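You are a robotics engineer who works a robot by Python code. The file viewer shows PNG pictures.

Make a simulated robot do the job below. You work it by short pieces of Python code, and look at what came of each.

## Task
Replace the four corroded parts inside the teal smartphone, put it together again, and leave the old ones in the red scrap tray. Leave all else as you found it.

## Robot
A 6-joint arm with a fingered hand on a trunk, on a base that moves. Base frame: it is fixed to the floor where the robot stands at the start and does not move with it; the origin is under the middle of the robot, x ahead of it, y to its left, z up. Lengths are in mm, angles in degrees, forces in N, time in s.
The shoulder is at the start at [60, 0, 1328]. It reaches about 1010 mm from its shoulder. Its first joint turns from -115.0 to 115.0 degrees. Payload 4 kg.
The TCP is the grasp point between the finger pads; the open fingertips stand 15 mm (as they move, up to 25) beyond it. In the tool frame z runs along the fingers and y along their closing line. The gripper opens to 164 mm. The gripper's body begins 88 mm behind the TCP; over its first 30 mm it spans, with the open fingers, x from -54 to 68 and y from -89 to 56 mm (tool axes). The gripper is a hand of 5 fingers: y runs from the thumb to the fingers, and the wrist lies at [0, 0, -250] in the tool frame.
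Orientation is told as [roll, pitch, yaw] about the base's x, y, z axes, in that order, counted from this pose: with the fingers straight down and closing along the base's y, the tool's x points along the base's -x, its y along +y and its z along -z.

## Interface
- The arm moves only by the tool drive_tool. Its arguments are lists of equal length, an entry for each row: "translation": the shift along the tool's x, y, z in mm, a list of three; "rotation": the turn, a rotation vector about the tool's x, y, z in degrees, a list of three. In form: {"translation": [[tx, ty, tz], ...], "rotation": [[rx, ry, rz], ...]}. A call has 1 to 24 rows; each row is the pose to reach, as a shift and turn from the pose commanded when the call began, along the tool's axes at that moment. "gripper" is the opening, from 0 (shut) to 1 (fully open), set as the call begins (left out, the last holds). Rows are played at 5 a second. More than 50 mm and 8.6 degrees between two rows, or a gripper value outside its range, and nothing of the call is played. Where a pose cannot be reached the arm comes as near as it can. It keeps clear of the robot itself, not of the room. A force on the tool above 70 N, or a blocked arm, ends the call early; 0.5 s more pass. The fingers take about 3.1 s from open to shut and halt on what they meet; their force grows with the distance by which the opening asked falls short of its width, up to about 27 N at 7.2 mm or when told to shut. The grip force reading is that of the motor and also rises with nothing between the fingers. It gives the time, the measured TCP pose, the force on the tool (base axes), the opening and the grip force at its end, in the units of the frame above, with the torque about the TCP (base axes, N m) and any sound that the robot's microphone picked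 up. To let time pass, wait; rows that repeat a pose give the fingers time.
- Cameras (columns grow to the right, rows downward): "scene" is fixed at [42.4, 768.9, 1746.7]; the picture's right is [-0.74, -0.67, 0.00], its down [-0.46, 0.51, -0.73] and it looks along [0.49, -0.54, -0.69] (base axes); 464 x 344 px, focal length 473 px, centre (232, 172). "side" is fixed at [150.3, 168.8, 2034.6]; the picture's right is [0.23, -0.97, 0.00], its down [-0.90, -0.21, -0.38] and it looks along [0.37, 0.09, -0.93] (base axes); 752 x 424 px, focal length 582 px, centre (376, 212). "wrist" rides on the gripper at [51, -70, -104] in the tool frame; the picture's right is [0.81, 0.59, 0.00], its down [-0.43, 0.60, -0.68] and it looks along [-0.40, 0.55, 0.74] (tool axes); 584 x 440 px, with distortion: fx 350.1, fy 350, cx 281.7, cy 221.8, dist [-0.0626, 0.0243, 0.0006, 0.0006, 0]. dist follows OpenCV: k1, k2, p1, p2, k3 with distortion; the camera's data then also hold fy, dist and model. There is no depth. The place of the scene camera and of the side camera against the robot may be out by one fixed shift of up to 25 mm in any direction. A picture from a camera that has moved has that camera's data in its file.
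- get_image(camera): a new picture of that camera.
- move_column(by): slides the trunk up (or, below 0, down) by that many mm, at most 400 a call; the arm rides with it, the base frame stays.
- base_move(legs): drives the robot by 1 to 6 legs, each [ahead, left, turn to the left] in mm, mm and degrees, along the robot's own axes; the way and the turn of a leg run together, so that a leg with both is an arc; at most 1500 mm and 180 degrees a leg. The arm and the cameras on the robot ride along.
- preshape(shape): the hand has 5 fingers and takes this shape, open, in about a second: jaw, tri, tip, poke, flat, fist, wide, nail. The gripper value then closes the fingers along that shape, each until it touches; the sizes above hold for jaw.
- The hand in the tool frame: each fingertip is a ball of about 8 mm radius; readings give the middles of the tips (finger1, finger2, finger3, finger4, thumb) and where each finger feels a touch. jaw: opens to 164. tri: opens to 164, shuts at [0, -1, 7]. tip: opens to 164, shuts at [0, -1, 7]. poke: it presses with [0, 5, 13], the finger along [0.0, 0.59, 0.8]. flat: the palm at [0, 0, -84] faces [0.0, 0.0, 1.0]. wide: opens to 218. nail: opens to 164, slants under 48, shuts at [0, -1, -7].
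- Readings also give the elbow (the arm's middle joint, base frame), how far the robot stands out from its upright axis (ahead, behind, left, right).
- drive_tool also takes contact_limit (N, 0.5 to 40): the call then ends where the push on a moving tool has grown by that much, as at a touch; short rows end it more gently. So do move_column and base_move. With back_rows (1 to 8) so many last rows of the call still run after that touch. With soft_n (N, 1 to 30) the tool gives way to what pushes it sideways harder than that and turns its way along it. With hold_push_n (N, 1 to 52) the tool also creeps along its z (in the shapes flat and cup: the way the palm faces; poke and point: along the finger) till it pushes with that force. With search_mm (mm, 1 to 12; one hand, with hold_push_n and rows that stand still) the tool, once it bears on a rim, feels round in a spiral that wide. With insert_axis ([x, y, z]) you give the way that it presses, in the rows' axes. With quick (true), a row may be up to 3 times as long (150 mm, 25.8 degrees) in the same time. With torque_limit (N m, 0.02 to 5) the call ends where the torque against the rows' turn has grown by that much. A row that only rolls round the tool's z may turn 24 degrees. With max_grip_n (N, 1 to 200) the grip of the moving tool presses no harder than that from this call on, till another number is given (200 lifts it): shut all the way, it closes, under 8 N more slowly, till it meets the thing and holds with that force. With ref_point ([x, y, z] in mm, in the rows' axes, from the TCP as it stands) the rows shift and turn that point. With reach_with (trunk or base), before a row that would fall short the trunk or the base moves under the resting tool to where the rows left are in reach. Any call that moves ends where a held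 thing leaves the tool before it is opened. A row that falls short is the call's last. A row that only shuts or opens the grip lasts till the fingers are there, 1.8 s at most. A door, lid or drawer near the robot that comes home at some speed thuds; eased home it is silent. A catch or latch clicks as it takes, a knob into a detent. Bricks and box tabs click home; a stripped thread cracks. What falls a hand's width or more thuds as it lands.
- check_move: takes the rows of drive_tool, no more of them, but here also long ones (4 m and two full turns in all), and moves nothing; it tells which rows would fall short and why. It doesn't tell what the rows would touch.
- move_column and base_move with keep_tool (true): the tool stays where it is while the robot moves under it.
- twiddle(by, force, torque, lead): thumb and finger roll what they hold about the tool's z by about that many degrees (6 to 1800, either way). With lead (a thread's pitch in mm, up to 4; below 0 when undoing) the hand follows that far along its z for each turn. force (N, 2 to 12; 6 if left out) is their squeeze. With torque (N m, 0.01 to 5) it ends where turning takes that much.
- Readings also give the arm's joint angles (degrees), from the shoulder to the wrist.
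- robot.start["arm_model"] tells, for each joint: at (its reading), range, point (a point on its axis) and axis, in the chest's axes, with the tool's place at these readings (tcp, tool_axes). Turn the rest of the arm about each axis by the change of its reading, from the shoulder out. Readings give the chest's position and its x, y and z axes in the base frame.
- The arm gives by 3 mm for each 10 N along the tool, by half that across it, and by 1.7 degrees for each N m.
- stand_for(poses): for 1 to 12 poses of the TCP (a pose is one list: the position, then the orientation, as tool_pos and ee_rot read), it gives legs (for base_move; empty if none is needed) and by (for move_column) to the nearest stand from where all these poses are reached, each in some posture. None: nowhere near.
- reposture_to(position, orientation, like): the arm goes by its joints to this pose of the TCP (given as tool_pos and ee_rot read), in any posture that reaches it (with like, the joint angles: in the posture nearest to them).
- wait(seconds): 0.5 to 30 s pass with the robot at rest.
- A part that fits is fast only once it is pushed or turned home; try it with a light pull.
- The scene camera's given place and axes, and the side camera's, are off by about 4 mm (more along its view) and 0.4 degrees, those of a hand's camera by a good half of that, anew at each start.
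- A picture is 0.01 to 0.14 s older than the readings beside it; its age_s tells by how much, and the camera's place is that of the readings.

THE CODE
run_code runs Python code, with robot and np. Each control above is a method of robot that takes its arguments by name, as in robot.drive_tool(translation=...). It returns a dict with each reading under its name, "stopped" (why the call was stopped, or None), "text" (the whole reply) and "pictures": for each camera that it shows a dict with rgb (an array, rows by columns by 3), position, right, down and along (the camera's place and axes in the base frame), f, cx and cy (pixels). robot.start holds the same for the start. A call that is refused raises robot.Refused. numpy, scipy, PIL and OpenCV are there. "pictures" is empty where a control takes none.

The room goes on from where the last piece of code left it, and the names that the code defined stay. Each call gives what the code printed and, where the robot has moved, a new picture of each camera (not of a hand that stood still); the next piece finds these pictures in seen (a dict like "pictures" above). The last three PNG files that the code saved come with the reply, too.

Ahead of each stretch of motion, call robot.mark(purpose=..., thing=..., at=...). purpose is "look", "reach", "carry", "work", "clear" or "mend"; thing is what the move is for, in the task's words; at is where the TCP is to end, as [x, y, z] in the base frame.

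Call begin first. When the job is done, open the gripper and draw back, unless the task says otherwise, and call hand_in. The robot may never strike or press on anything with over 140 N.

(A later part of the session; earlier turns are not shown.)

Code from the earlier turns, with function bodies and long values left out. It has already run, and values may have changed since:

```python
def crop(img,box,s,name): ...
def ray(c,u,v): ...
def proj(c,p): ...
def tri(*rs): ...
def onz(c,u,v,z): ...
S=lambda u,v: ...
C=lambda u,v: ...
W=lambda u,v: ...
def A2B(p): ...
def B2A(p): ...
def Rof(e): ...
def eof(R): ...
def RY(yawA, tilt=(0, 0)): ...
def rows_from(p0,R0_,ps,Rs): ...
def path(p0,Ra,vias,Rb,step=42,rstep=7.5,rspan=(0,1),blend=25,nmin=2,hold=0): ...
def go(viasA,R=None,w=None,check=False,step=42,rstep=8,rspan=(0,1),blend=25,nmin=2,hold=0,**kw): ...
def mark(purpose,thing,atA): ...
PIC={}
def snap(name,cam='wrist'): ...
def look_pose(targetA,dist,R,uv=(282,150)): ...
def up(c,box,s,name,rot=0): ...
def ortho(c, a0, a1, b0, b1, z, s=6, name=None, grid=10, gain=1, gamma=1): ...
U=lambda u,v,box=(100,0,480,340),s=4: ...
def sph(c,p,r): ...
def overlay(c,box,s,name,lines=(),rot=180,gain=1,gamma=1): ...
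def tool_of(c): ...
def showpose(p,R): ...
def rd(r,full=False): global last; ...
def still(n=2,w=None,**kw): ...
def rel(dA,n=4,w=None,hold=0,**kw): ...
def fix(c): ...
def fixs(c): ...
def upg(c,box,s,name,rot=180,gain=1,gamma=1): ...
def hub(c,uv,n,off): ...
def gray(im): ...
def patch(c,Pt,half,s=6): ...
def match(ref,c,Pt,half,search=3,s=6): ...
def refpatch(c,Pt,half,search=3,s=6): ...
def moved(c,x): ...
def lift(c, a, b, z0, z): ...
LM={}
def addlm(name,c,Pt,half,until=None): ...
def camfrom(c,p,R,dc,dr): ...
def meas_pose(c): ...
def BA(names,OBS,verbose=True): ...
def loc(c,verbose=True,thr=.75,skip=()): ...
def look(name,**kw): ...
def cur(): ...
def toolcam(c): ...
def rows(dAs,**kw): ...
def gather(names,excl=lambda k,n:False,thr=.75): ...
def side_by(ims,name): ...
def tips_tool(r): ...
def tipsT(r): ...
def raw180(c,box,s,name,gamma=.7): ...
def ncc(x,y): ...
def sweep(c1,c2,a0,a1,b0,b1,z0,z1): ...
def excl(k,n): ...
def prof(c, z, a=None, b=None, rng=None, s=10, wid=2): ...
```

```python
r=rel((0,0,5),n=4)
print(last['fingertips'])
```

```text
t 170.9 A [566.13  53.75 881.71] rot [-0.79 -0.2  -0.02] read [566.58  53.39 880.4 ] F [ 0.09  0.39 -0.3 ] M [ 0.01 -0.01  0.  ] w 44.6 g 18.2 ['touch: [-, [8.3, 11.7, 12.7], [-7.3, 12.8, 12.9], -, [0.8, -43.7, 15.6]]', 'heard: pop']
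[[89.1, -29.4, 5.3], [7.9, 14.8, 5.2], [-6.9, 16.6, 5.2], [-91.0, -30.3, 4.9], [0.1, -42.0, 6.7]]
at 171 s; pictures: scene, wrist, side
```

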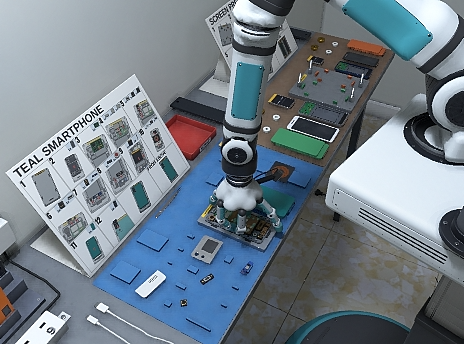

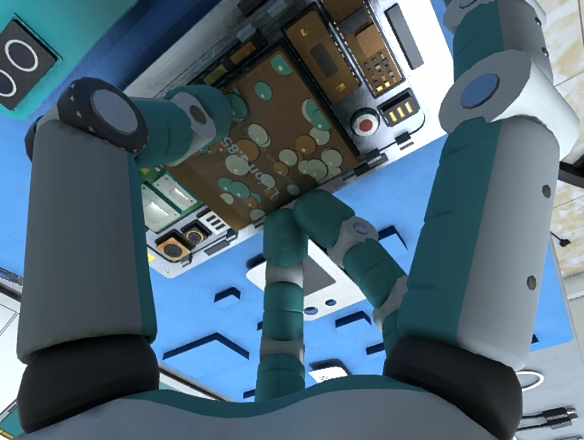

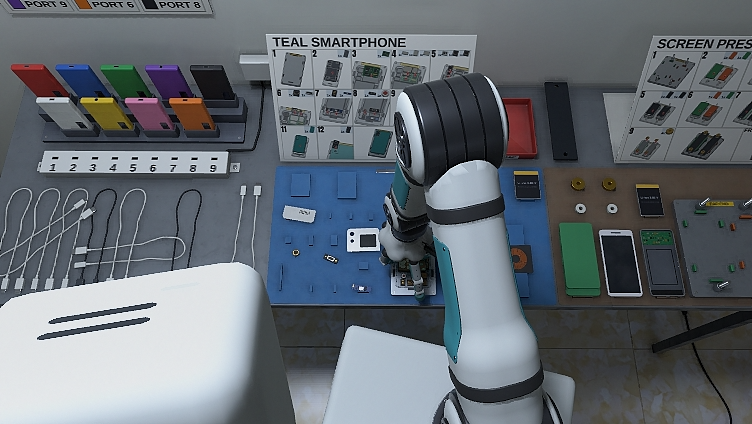

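```python
for n in ['bt1','bt2','bt3','bt4']: LM.pop(n,None)
mark('carry','corroded battery',(566,54,897))
r=rel((0,0,15),n=4,max_grip_n=10)
print(last['fingertips'])
c=look('ba11')
s=fixs(snap('side6','side'))
side_by([ortho(s,680,1060,-380,-40,844,1.8,'',20),ortho(s,680,1060,-380,-40,869,1.8,'',20)],'a.png')
```

```text
t 172.1 A [565.83  54.56 896.78] rot [-0.79 -0.2  -0.03] read [565.9   54.89 896.4 ] F [-0.74  0.79 -0.5 ] M [ 0.01 -0.02 -0.01] w 43.9 g 9.7 ['touch: [-, [6.9, 12.1, 12.9], [-7.7, 12.1, 12.9], -, [0.9, -44.3, 14.8]]']
[[89.1, -29.4, 5.3], [7.2, 15.8, 5.6], [-6.9, 16.2, 6.8], [-91.0, -30.3, 4.9], [0.1, -42.0, 6.7]]
LOC A [565.83  54.57 896.78] rot [-0.79 -0.19 -0.03] corr [-0.24 -0.14 -0.62] n 10 rms px 0.15 ['scFL', 'labL', 'clampL1', 'clampN1', 's5b', 'scFL0', 'shA', 'shA2', 'cam2', 'motor']
at 172 s; pictures: scene, wrist, side, a.png
```

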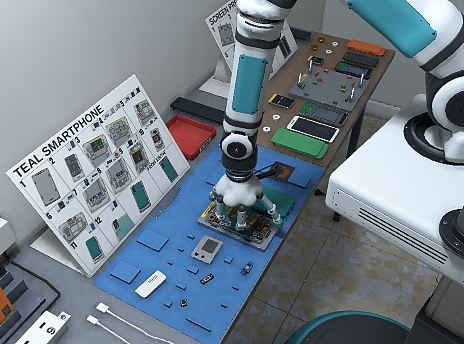

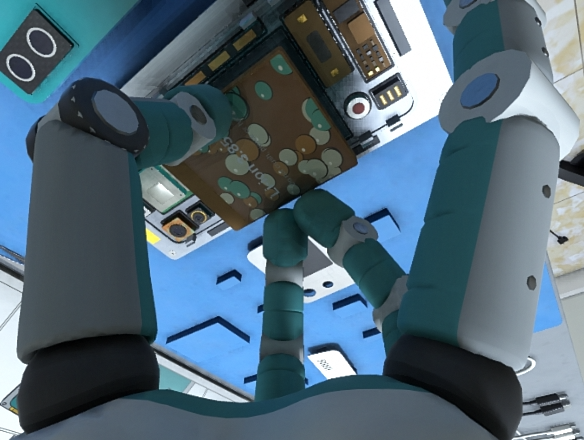

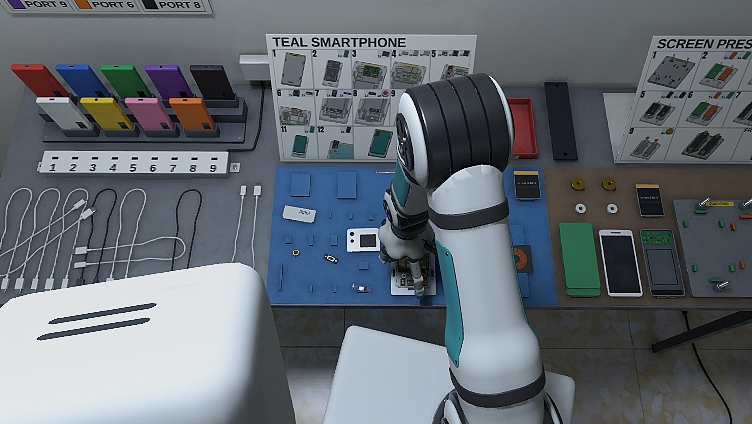

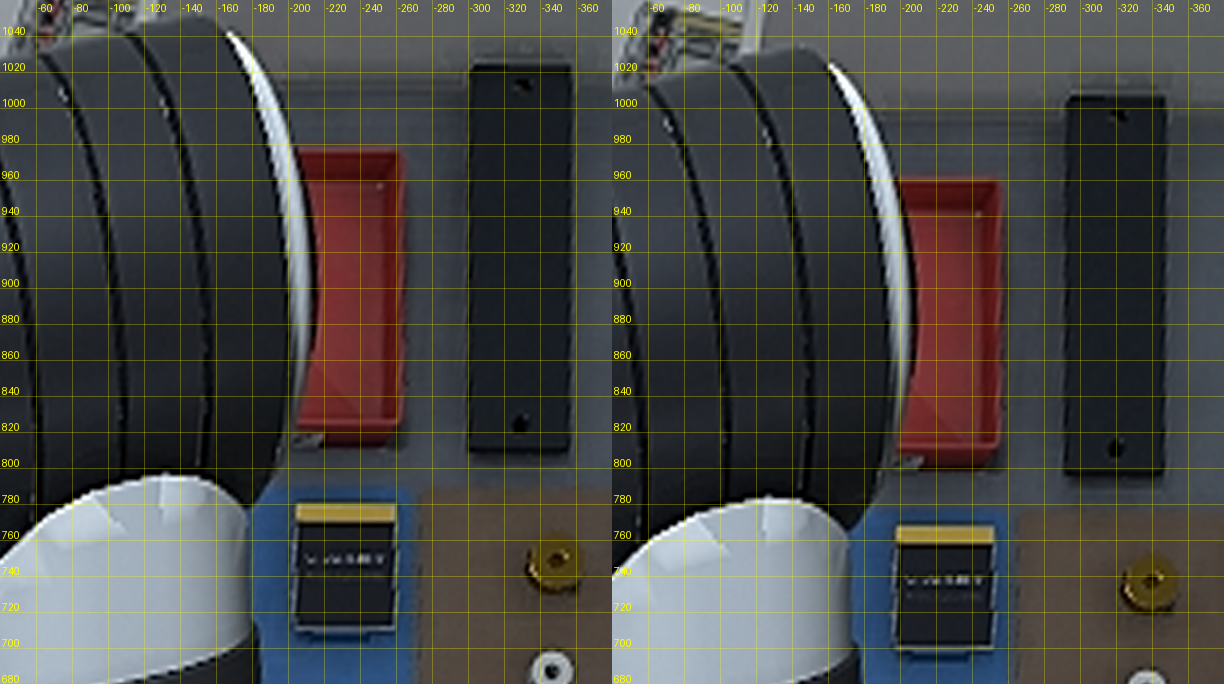

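```python
s5=fixs(PIC['side5']); sc=fixs(snap('scene7','scene'))
up(s5,(430,20,600,210),6,'a.png'); up(sc,(100,60,280,200),6,'b.png')
ortho(s5,680,1060,-380,-40,869,2.5,'c.png',20)
go([(600,20,915),(800,-150,915),(886,-176,900),(886,-176,863)],RY(0),check=True)
```

```text
14 every row is in reach
fingertips at the last pose, as now bent (base frame): [[823.0, -16.0, 858.0], [893.0, 46.0, 857.0], [906.0, 50.0, 857.0], [998.0, 25.0, 858.0], [913.0, -8.0, 856.0]]
at 172 s; pictures: scene, wrist, side, a.png, b.png, c.png
```

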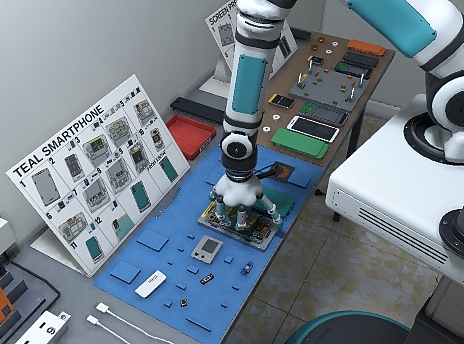

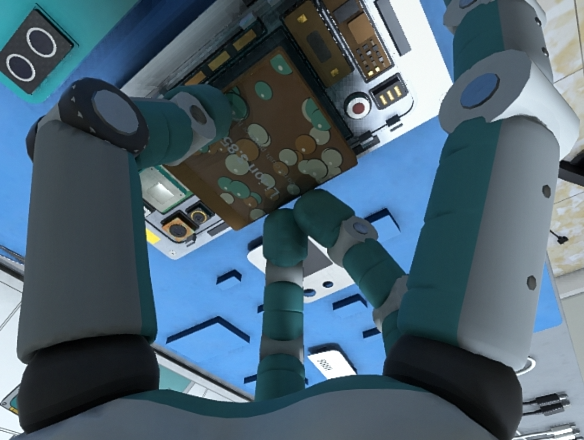

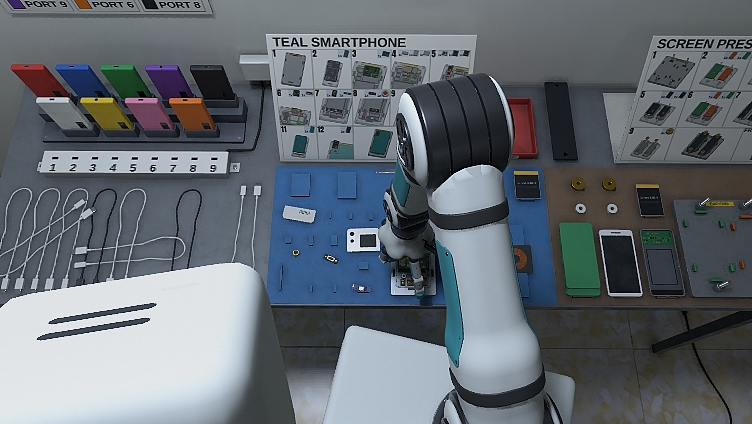

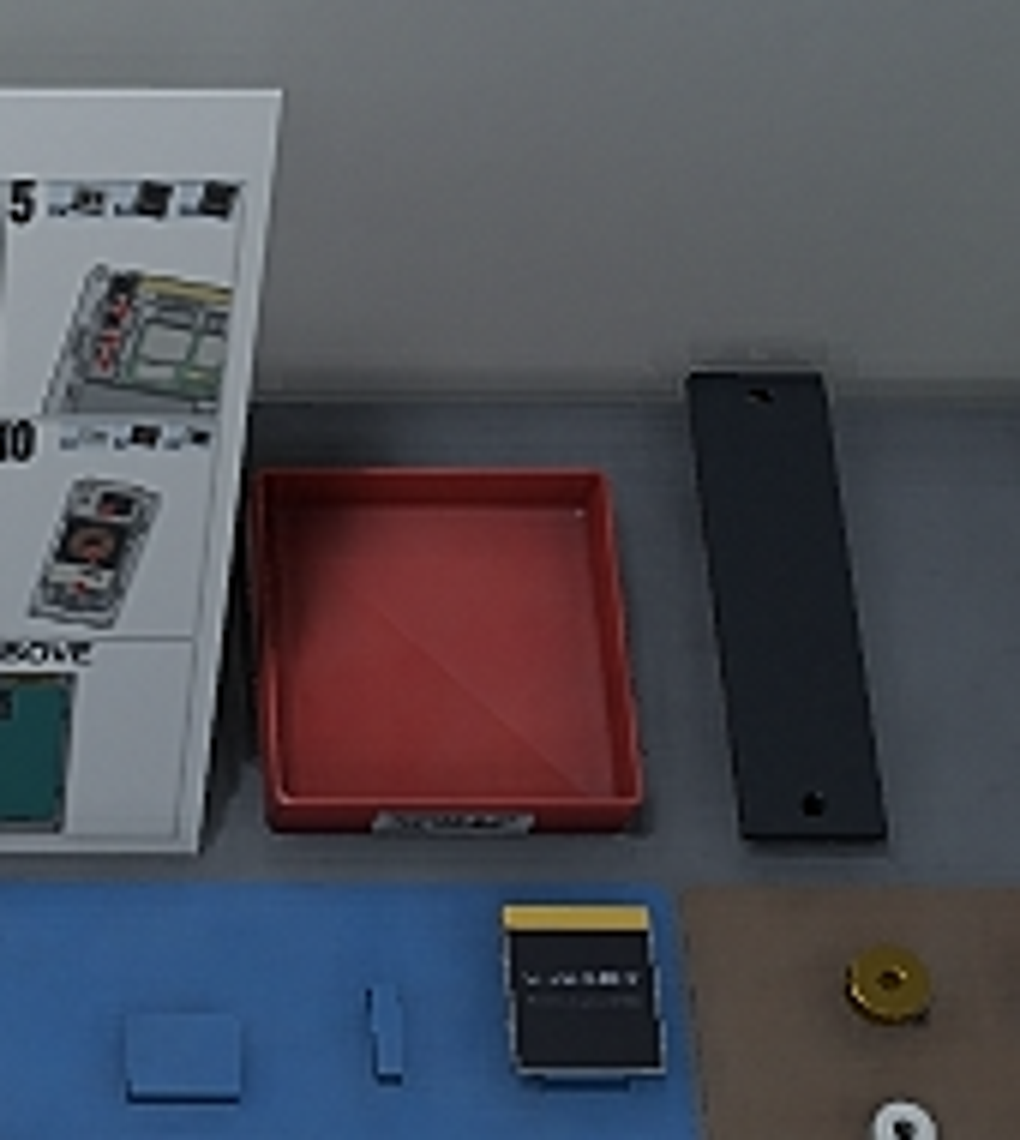

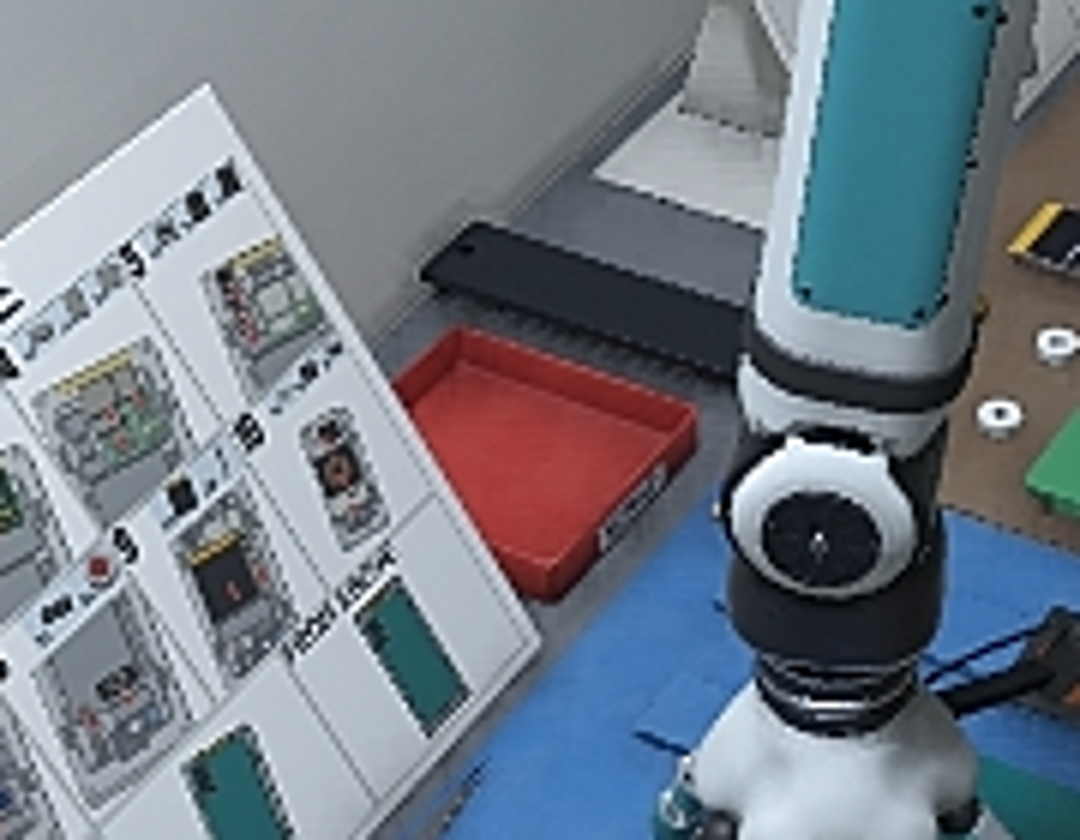

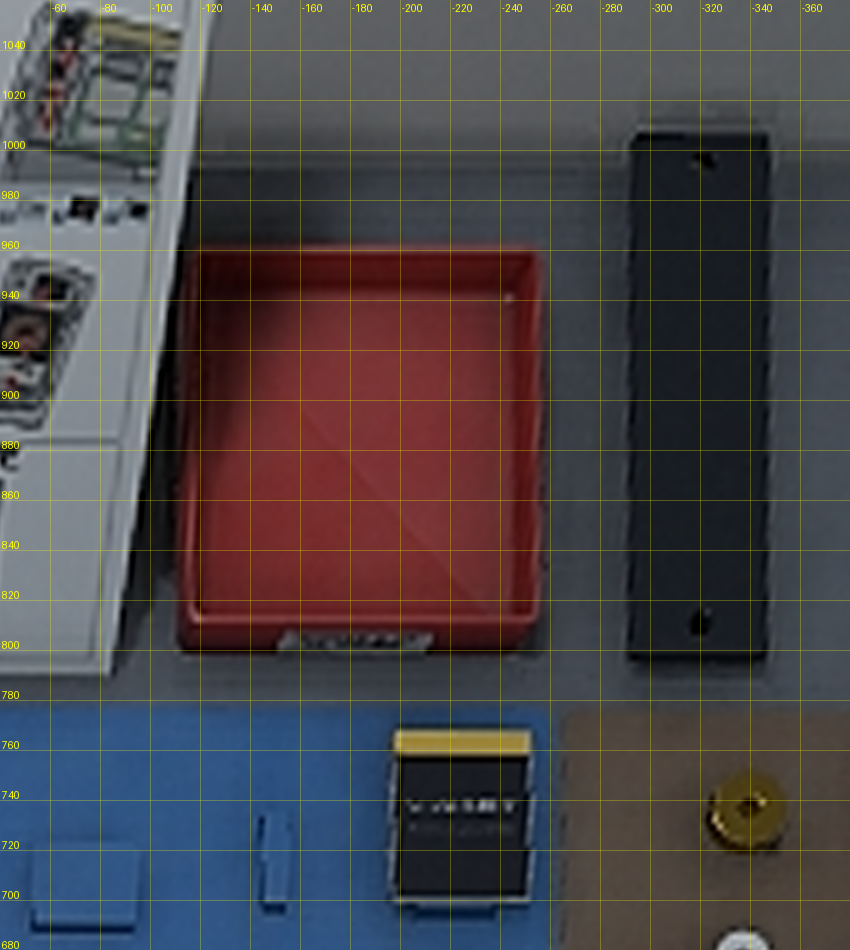

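```python
mark('carry','corroded battery',(877,-191,864))
go([(640,-50,912),(790,-175,912),(877,-191,893)],RY(-45),step=28)
print(last['fingertips'])
c=look('ba12')
side_by([ortho(c['cam'],760,980,-310,-90,869,3,'',20),ortho(c['cam'],760,980,-310,-90,844,3,'',20)],'a.png')
```

```text
t 176.5 A [ 878.81 -189.98  893.93] rot [  0.2    0.15 -44.89] read [ 878.82 -190.17  893.9 ] F [-0.14 -0.17 -0.4 ] M [-0.01 -0.03 -0.03] w 44.3 g 9.8 ['touch: [-, [8.1, 12.4, 12.9], [-7.8, 11.9, 13.2], -, [0.7, -44.6, 14.7]]']
[[89.1, -29.4, 5.3], [7.1, 15.5, 4.3], [-6.4, 16.5, 4.1], [-91.0, -30.3, 4.9], [0.1, -42.0, 6.7]]
LOC A [ 878.81 -189.98  893.93] rot [  0.2    0.15 -44.89] corr [0. 0. 0.] n 0 rms px -1.00 []
at 177 s; pictures: scene, wrist, side, a.png
```

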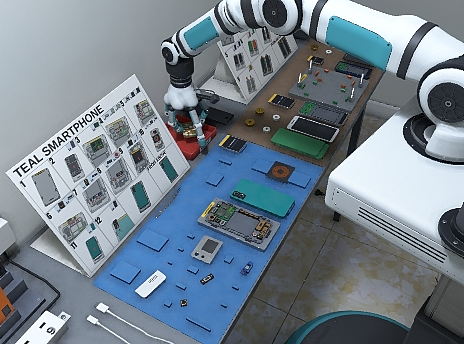

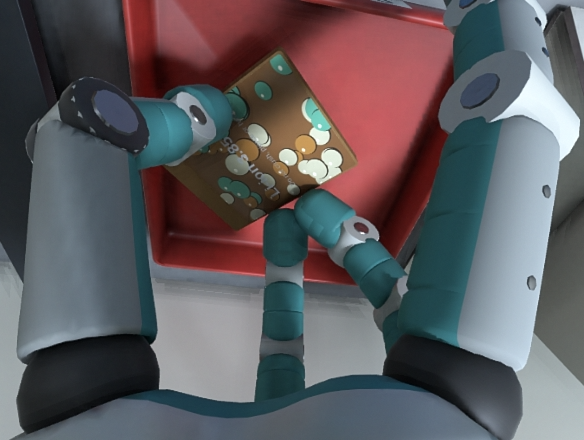

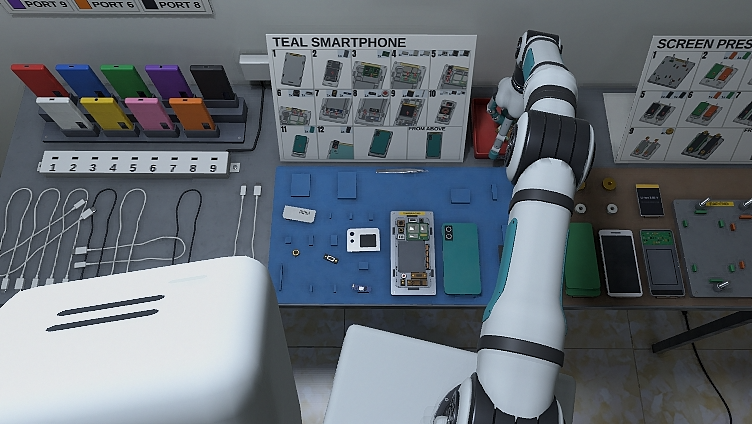

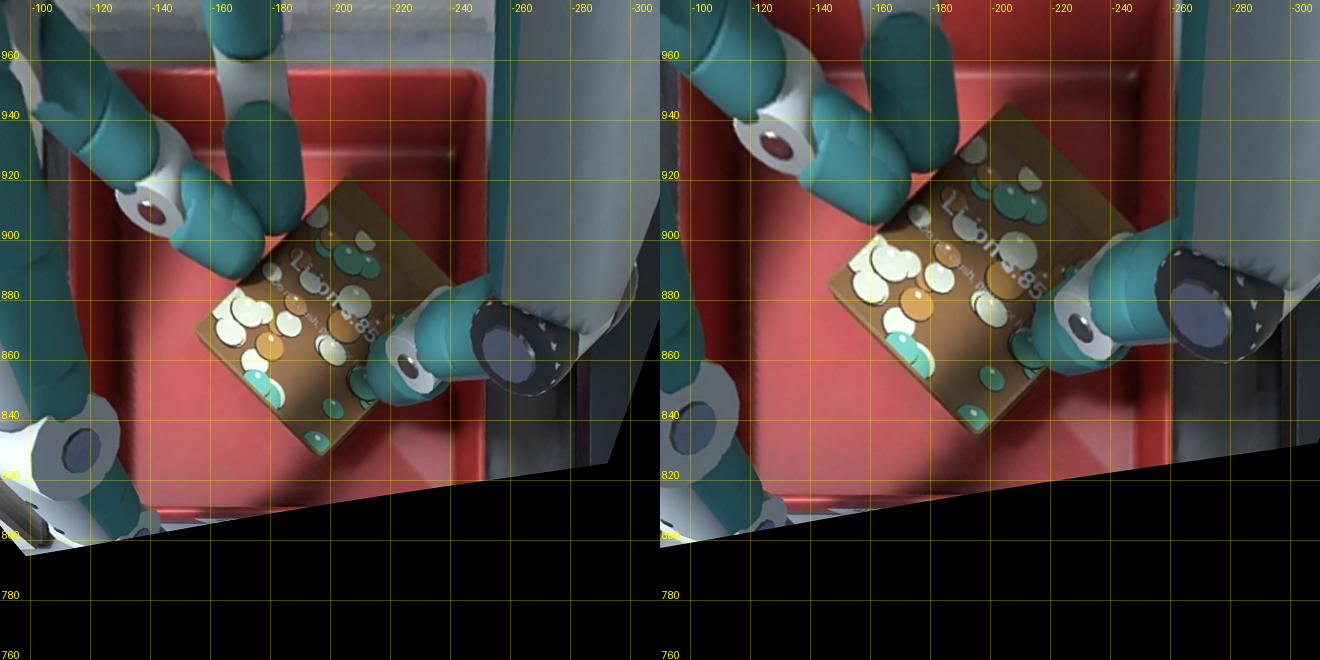

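```python
go([(874,-188,872)],RY(-45),step=8)
r=rel((0,0,-14),n=7,contact_limit=2)
print(last['fingertips'])
```

```text
t 177.7 A [ 872.66 -189.17  870.52] rot [ -0.02  -0.37 -44.83] read [ 872.38 -188.75  870.2 ] F [-0.48 -0.3  -0.6 ] M [-0.03  0.02  0.02] w 44.3 g 9.6 ['touch: [-, [7.3, 11.7, 13.1], [-8.4, 12.3, 12.8], -, [0.6, -43.6, 15.1]]']
t 179.2 A [ 872.09 -188.68  864.43] rot [  0.02  -0.39 -44.9 ] read [ 872.15 -188.39  863.5 ] F [-0.49  0.53 -0.8 ] M [ 0.03 -0.04  0.02] w 44.3 g 10.7 ['touch: [-, [8.1, 12.0, 12.9], [-7.8, 12.3, 13.1], -, [-0.2, -43.7, 14.6]]', "stopped in row 5: the force on the tool changed by as much as was asked; the commanded pose now lies on the row's line, as far along as the tool got"]
[[89.1, -29.4, 5.3], [7.1, 15.5, 4.3], [-7.0, 14.6, 4.5], [-91.0, -30.3, 4.9], [0.1, -42.0, 6.7]]
at 179 s; pictures: scene, wrist, side
```

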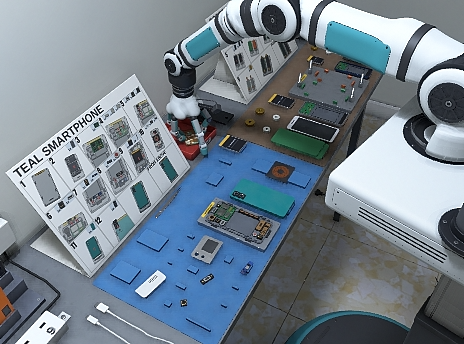

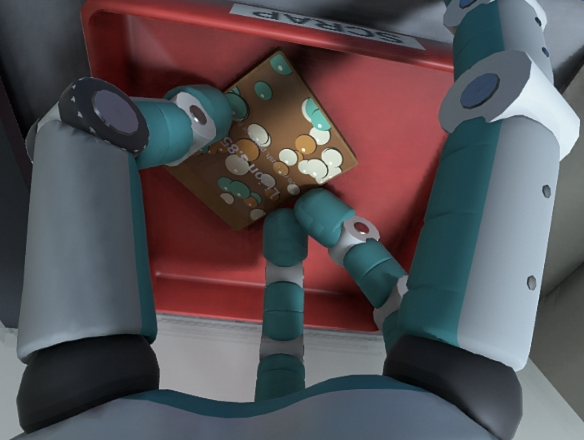

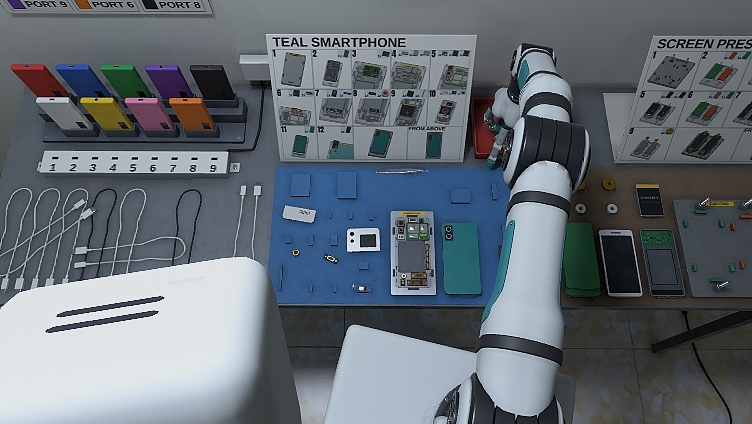

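```python
p,R=cur(); pA=B2A(p)
mark('clear','corroded battery',(pA[0],pA[1],900))
rows([(0,0,0),(0,0,0),(0,0,1),(0,0,8),(0,0,22),(-3,0,38)],w=74)
c=look('ba13')
cs={k:PIC[k]['cam'] for k in ['ba1','ba2','ba3','ba9','ba11']}
for nm,box in dict(spk_grille=(519,528,15,33),spk_pad=(519,528,9,15),spk_padL=(519,528,32,38),cbparts=(504,513,33,46),chip=(503,512,22,33),conn=(504,514,15,22)).items():
    print(nm,[ (k1,k2,sweep(cs[k1],cs[k2],*box,857,867)) for k1,k2 in [('ba1','ba2'),('ba1','ba9'),('ba2','ba9')]])
raw180(PIC['ba9'],(150,290,310,440),7,'a.png',.7)
raw180(PIC['ba1'],(320,330,480,440),7,'b.png',.7)
```

```text
t 181.5 A [ 870.08 -189.49  902.61] rot [  0.07  -0.41 -44.92] read [ 870.08 -189.75  902.6 ] F [-0.1   0.44  1.7 ] M [ 0.02 -0.03  0.03] w 75.7 g 0.1 []
LOC A [ 870.08 -189.49  902.61] rot [  0.07  -0.41 -44.92] corr [0. 0. 0.] n 0 rms px -1.00 []
spk_grille [('ba1', 'ba2', (np.float64(857.0), -0.16)), ('ba1', 'ba9', (np.float64(857.0), -0.1)), ('ba2', 'ba9', (np.float64(862.2), 0.91))]
spk_pad [('ba1', 'ba2', (np.float64(859.2), 0.29)), ('ba1', 'ba9', (np.float64(859.9), 0.14)), ('ba2', 'ba9', (np.float64(859.9), 0.5))]
spk_padL [('ba1', 'ba2', (np.float64(859.4), 0.18)), ('ba1', 'ba9', (np.float64(866.9), 0.26)), ('ba2', 'ba9', (np.float64(860.8), 0.67))]
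cbparts [('ba1', 'ba2', (np.float64(860.8), 0.56)), ('ba1', 'ba9', (np.float64(860.8), 0.49)), ('ba2', 'ba9', (np.float64(861.3), 0.98))]
chip [('ba1', 'ba2', (np.float64(862.3), 0.71)), ('ba1', 'ba9', (np.float64(862.4), 0.64)), ('ba2', 'ba9', (np.float64(861.4), 0.91))]
conn [('ba1', 'ba2', (np.float64(866.7), 0.4)), ('ba1', 'ba9', (np.float64(860.8), 0.43)), ('ba2', 'ba9', (np.float64(866.1), 0.85))]
at 182 s; pictures: scene, wrist, side, a.png, b.png
```

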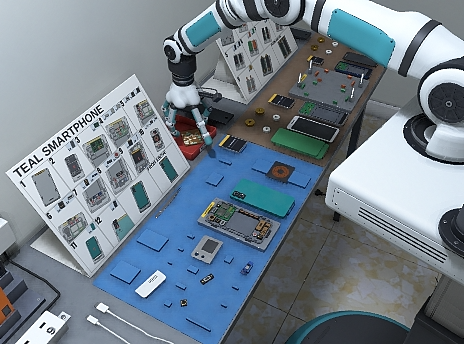

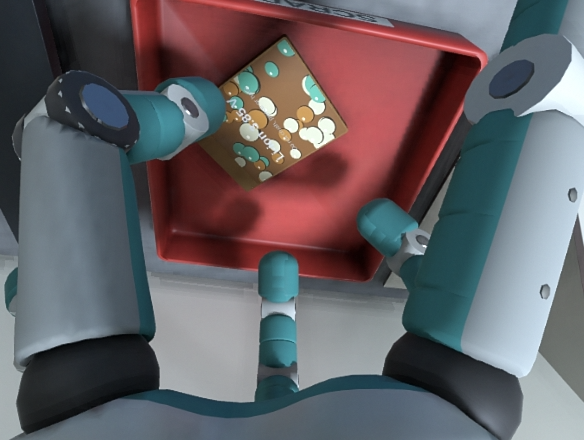

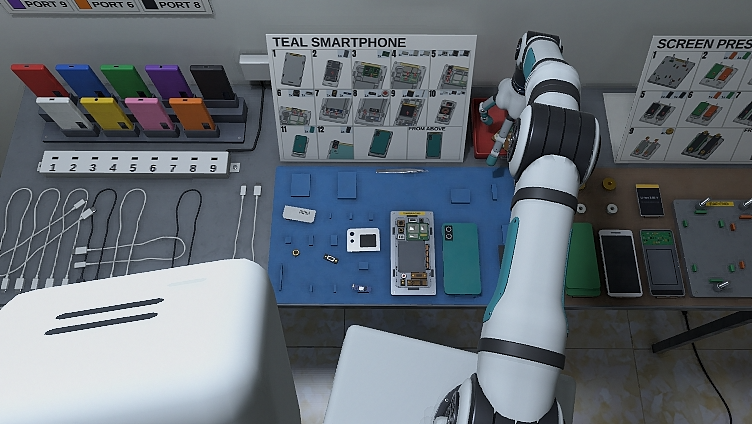

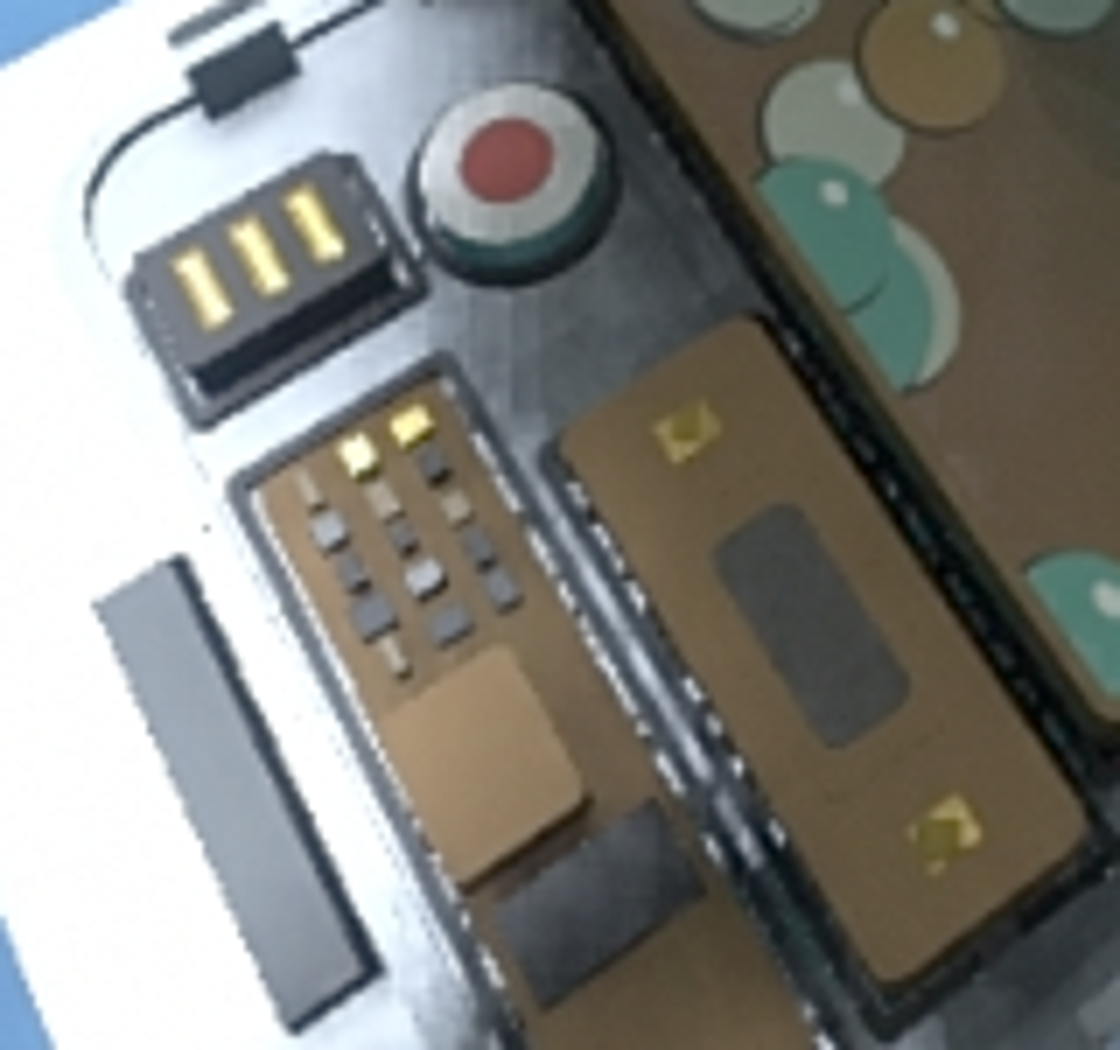

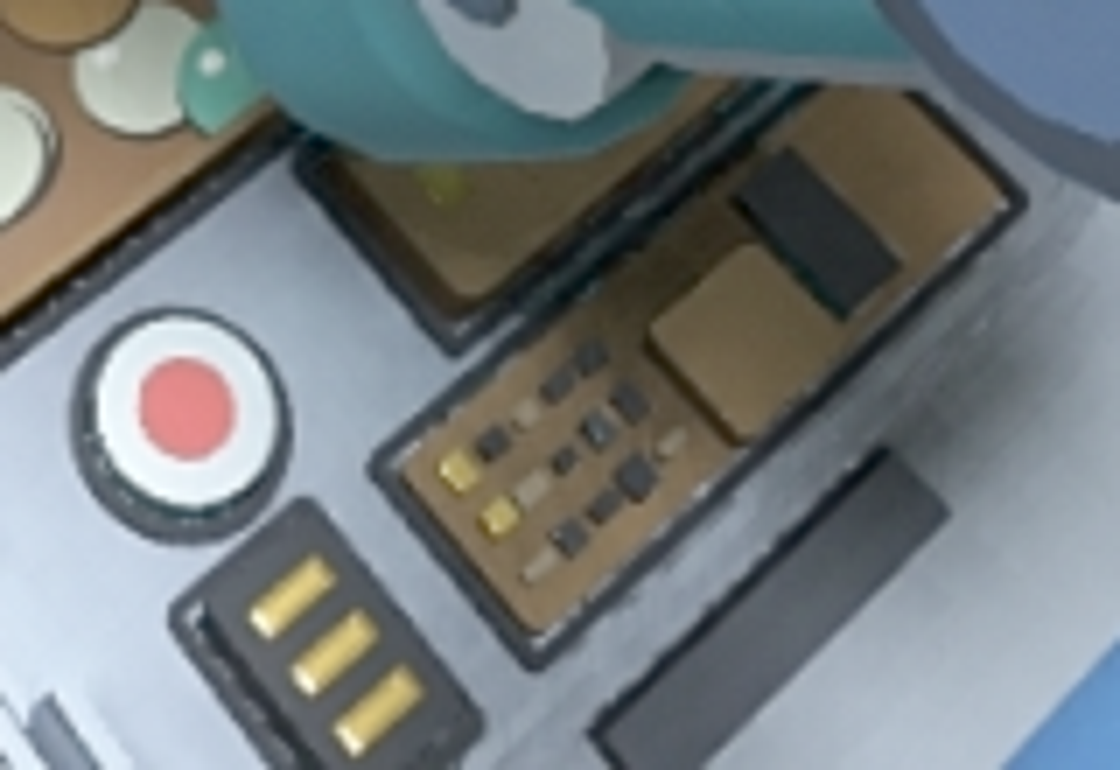

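```python
mark('reach','corroded speaker',(527,23.4,885))
go([(790,-175,915),(620,-40,912),(540,23.4,888)],RY(-90),w=164,step=42) if False else None
go([(790,-175,915),(620,-40,912),(540,23.4,888)],RY(-90),w=90,step=42)
rd(robot.preshape(shape='nail'))
c=look('sp1')
ortho(c['cam'],495,610,-5,75,860,9,'a.png',5,gamma=.7)
```

```text
t 184.5 A [539.3   24.88 890.61] rot [ -0.48  -0.22 -90.04] read [539.01  24.56 890.7 ] F [-0.27  0.58  0.5 ] M [-0.01  0.01  0.05] w 89.7 g 0.0 []
t 185.4 A [539.8   24.62 890.85] rot [ -0.54  -0.15 -89.95] read [539.37  24.37 890.9 ] F [-0.05 -0.19  0.  ] M [ 0.    0.   -0.05] w 158.7 g 0.0 []
LOC A [539.8   24.62 890.85] rot [ -0.54  -0.15 -89.96] corr [ 0.16  0.22 -0.45] n 10 rms px 0.36 ['clampN2', 'sim', 'gold', 'shC', 'clampNL1', 'clampNL2', 'motor', 'jack', 'shB2', 'cbL']
at 185 s; pictures: scene, wrist, side, a.png
```

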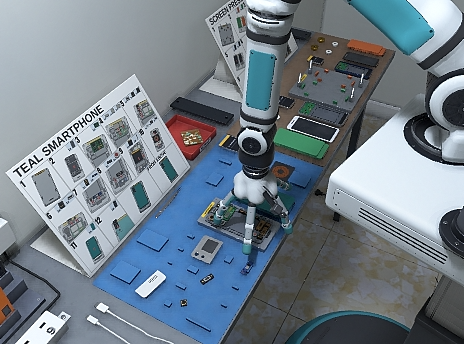

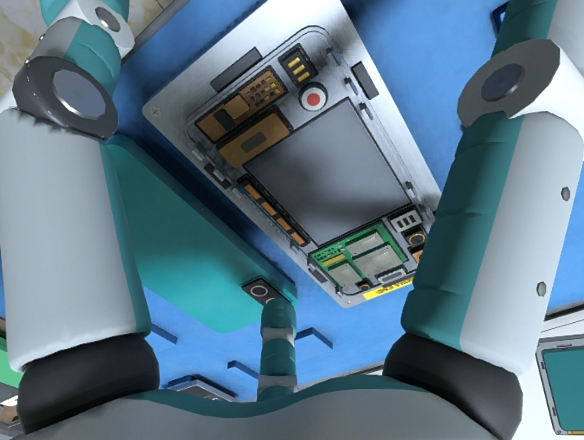

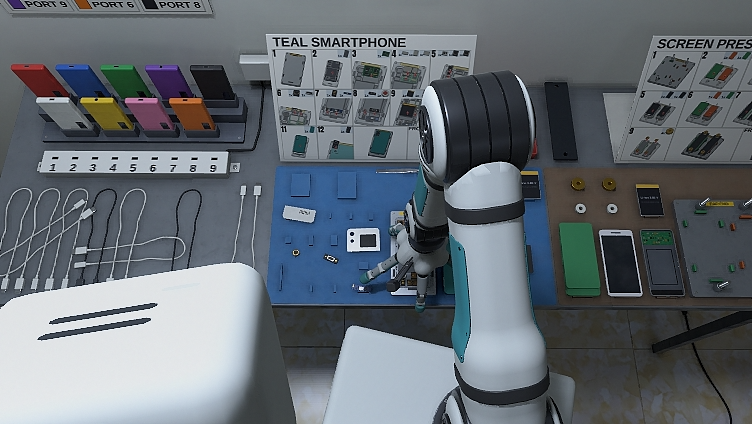

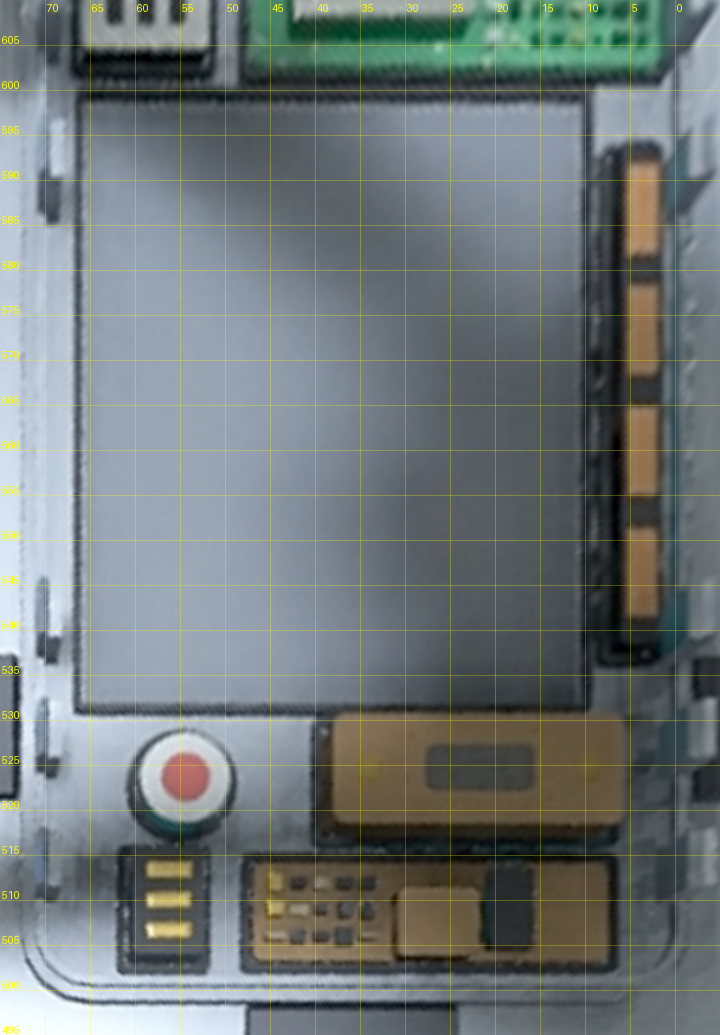

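```python
cs['sp1']=PIC['sp1']['cam']
for nm,box in dict(spk_grille=(519.5,528,15,33),spk_pad=(520,528,9,15),cbparts=(504,513,33,46),chip=(504,512,22,33),conn=(505,514,15,22),ant=(545,585,2,7.5),motor=(518,528,49,60),jack=(504,514,52,60),clamp=(494,500,20,48)).items():
    print(nm,[ (k2,*map(float,sweep(cs['sp1'],cs[k2],*box,856,867))) for k2 in ['ba2','ba9','ba11','ba1']])
for z in [860]:
    side_by([ortho(cs[k],499,535,2,52,z,14,'',5,gamma=.65) for k in ['sp1','ba9']],'a.png')
    side_by([ortho(cs[k],499,535,2,52,z,14,'',5,gamma=.65) for k in ['ba1','ba2']],'b.png')
raw180(PIC['sp1'],(270,260,400,390),8,'c.png',.65)
```

```text
spk_grille [('ba2', 863.1, 0.89), ('ba9', 863.2, 0.9), ('ba11', 863.2, 0.82), ('ba1', 866.9, 0.03)]
spk_pad [('ba2', 856.2, 0.26), ('ba9', 856.5, 0.26), ('ba11', 856.0, 0.21), ('ba1', 857.7, 0.19)]
cbparts [('ba2', 860.8, 0.47), ('ba9', 860.8, 0.43), ('ba11', 861.0, 0.37), ('ba1', 859.8, 0.83)]
chip [('ba2', 862.4, 0.83), ('ba9', 862.5, 0.82), ('ba11', 862.5, 0.82), ('ba1', 861.5, 0.93)]
conn [('ba2', 866.9, 0.26), ('ba9', 860.7, 0.51), ('ba11', 866.9, 0.08), ('ba1', 859.8, 0.88)]
ant [('ba2', 861.4, 0.48), ('ba9', 861.5, 0.94), ('ba11', 861.5, 0.76), ('ba1', 862.1, 0.87)]
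motor [('ba2', 861.3, 0.82), ('ba9', 861.2, 0.79), ('ba11', 861.2, 0.82), ('ba1', 860.8, 0.96)]
jack [('ba2', 862.4, 0.89), ('ba9', 862.3, 0.91), ('ba11', 862.4, 0.9), ('ba1', 862.1, 0.92)]
clamp [('ba2', 857.3, 0.8), ('ba9', 857.3, 0.75), ('ba11', 857.7, 0.73), ('ba1', 858.8, 0.83)]
at 185 s; pictures: a.png, b.png, c.png
```

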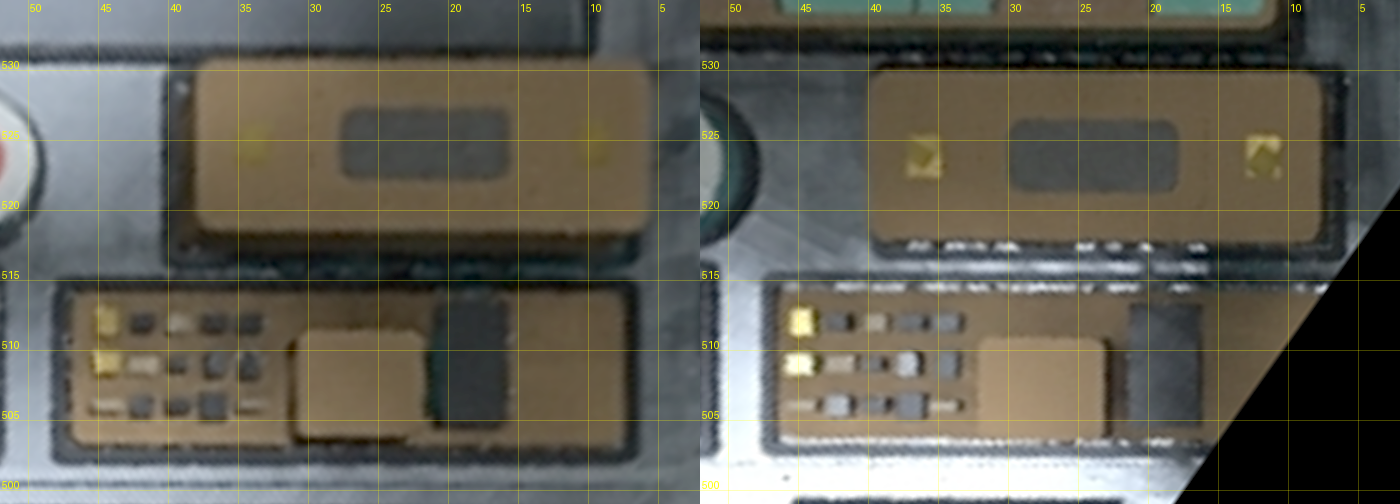

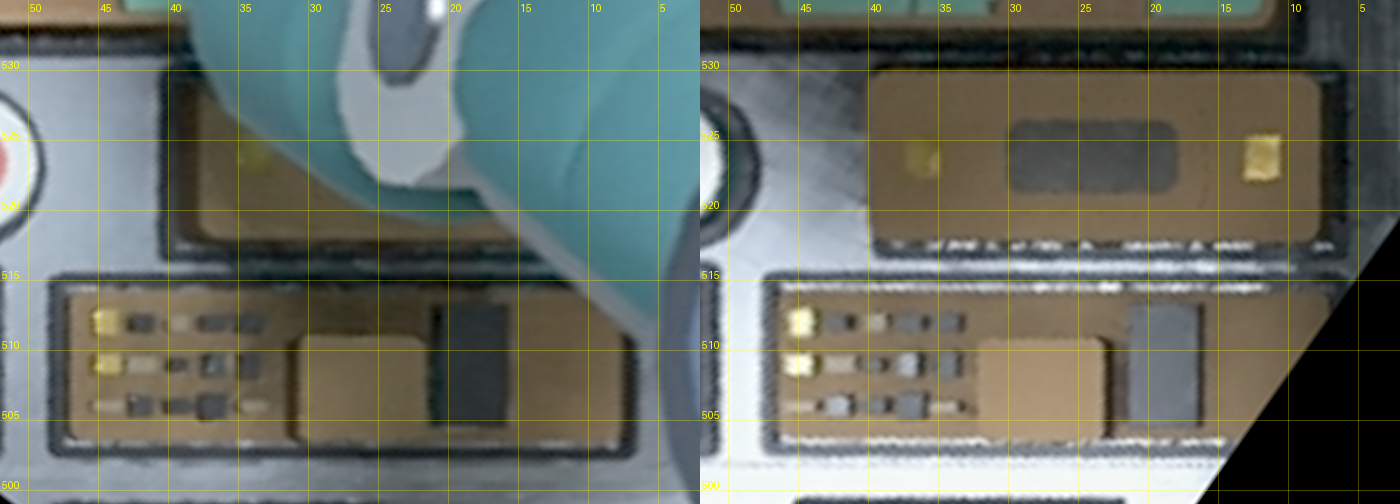

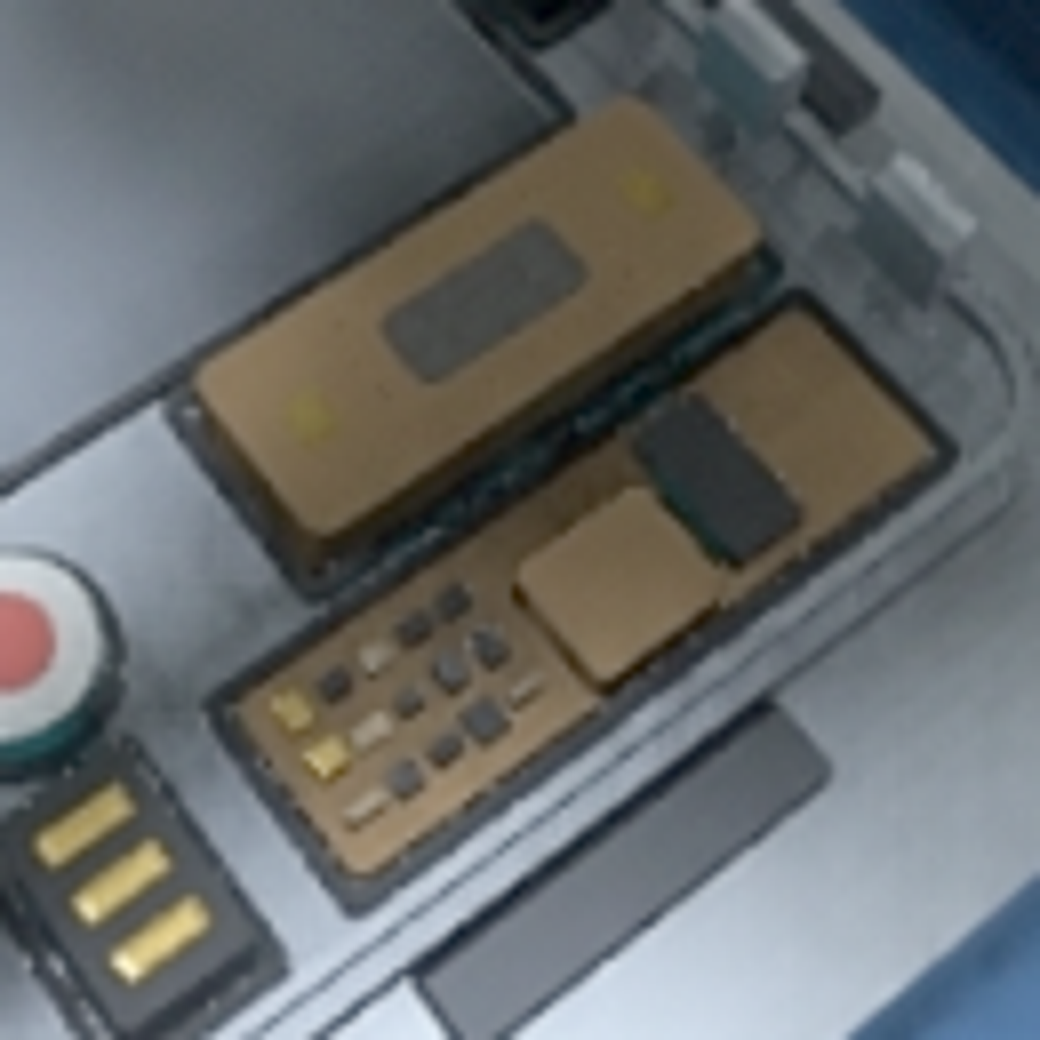

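```python
s0=fixs(robot.start['pictures']['side']); s7=fixs(snap('side7','side'))
print(PIC['side6'].keys())
side_by([ortho(s0,440,800,-260,340,849,1.6,'',20,gamma=.8)],'a.png')
side_by([ortho(PIC['sp1']['cam'],460,670,-130,0,858,4,'',10,gamma=.8),ortho(PIC['cov_carry']['cam'],460,670,-130,0,849,4,'',10,gamma=.8)],'b.png')
side_by([ortho(fixs(PIC['side5']),440,800,-260,340,849,1.6,'',20,gamma=.8)],'c.png')
```

```text
dict_keys(['position', 'right', 'down', 'along', 'f', 'cx', 'cy', 'age_s', 'rgb', 'tool_pos', 'ee_rot', 'width', 'tips'])
at 185 s; pictures: a.png, b.png, c.png
```

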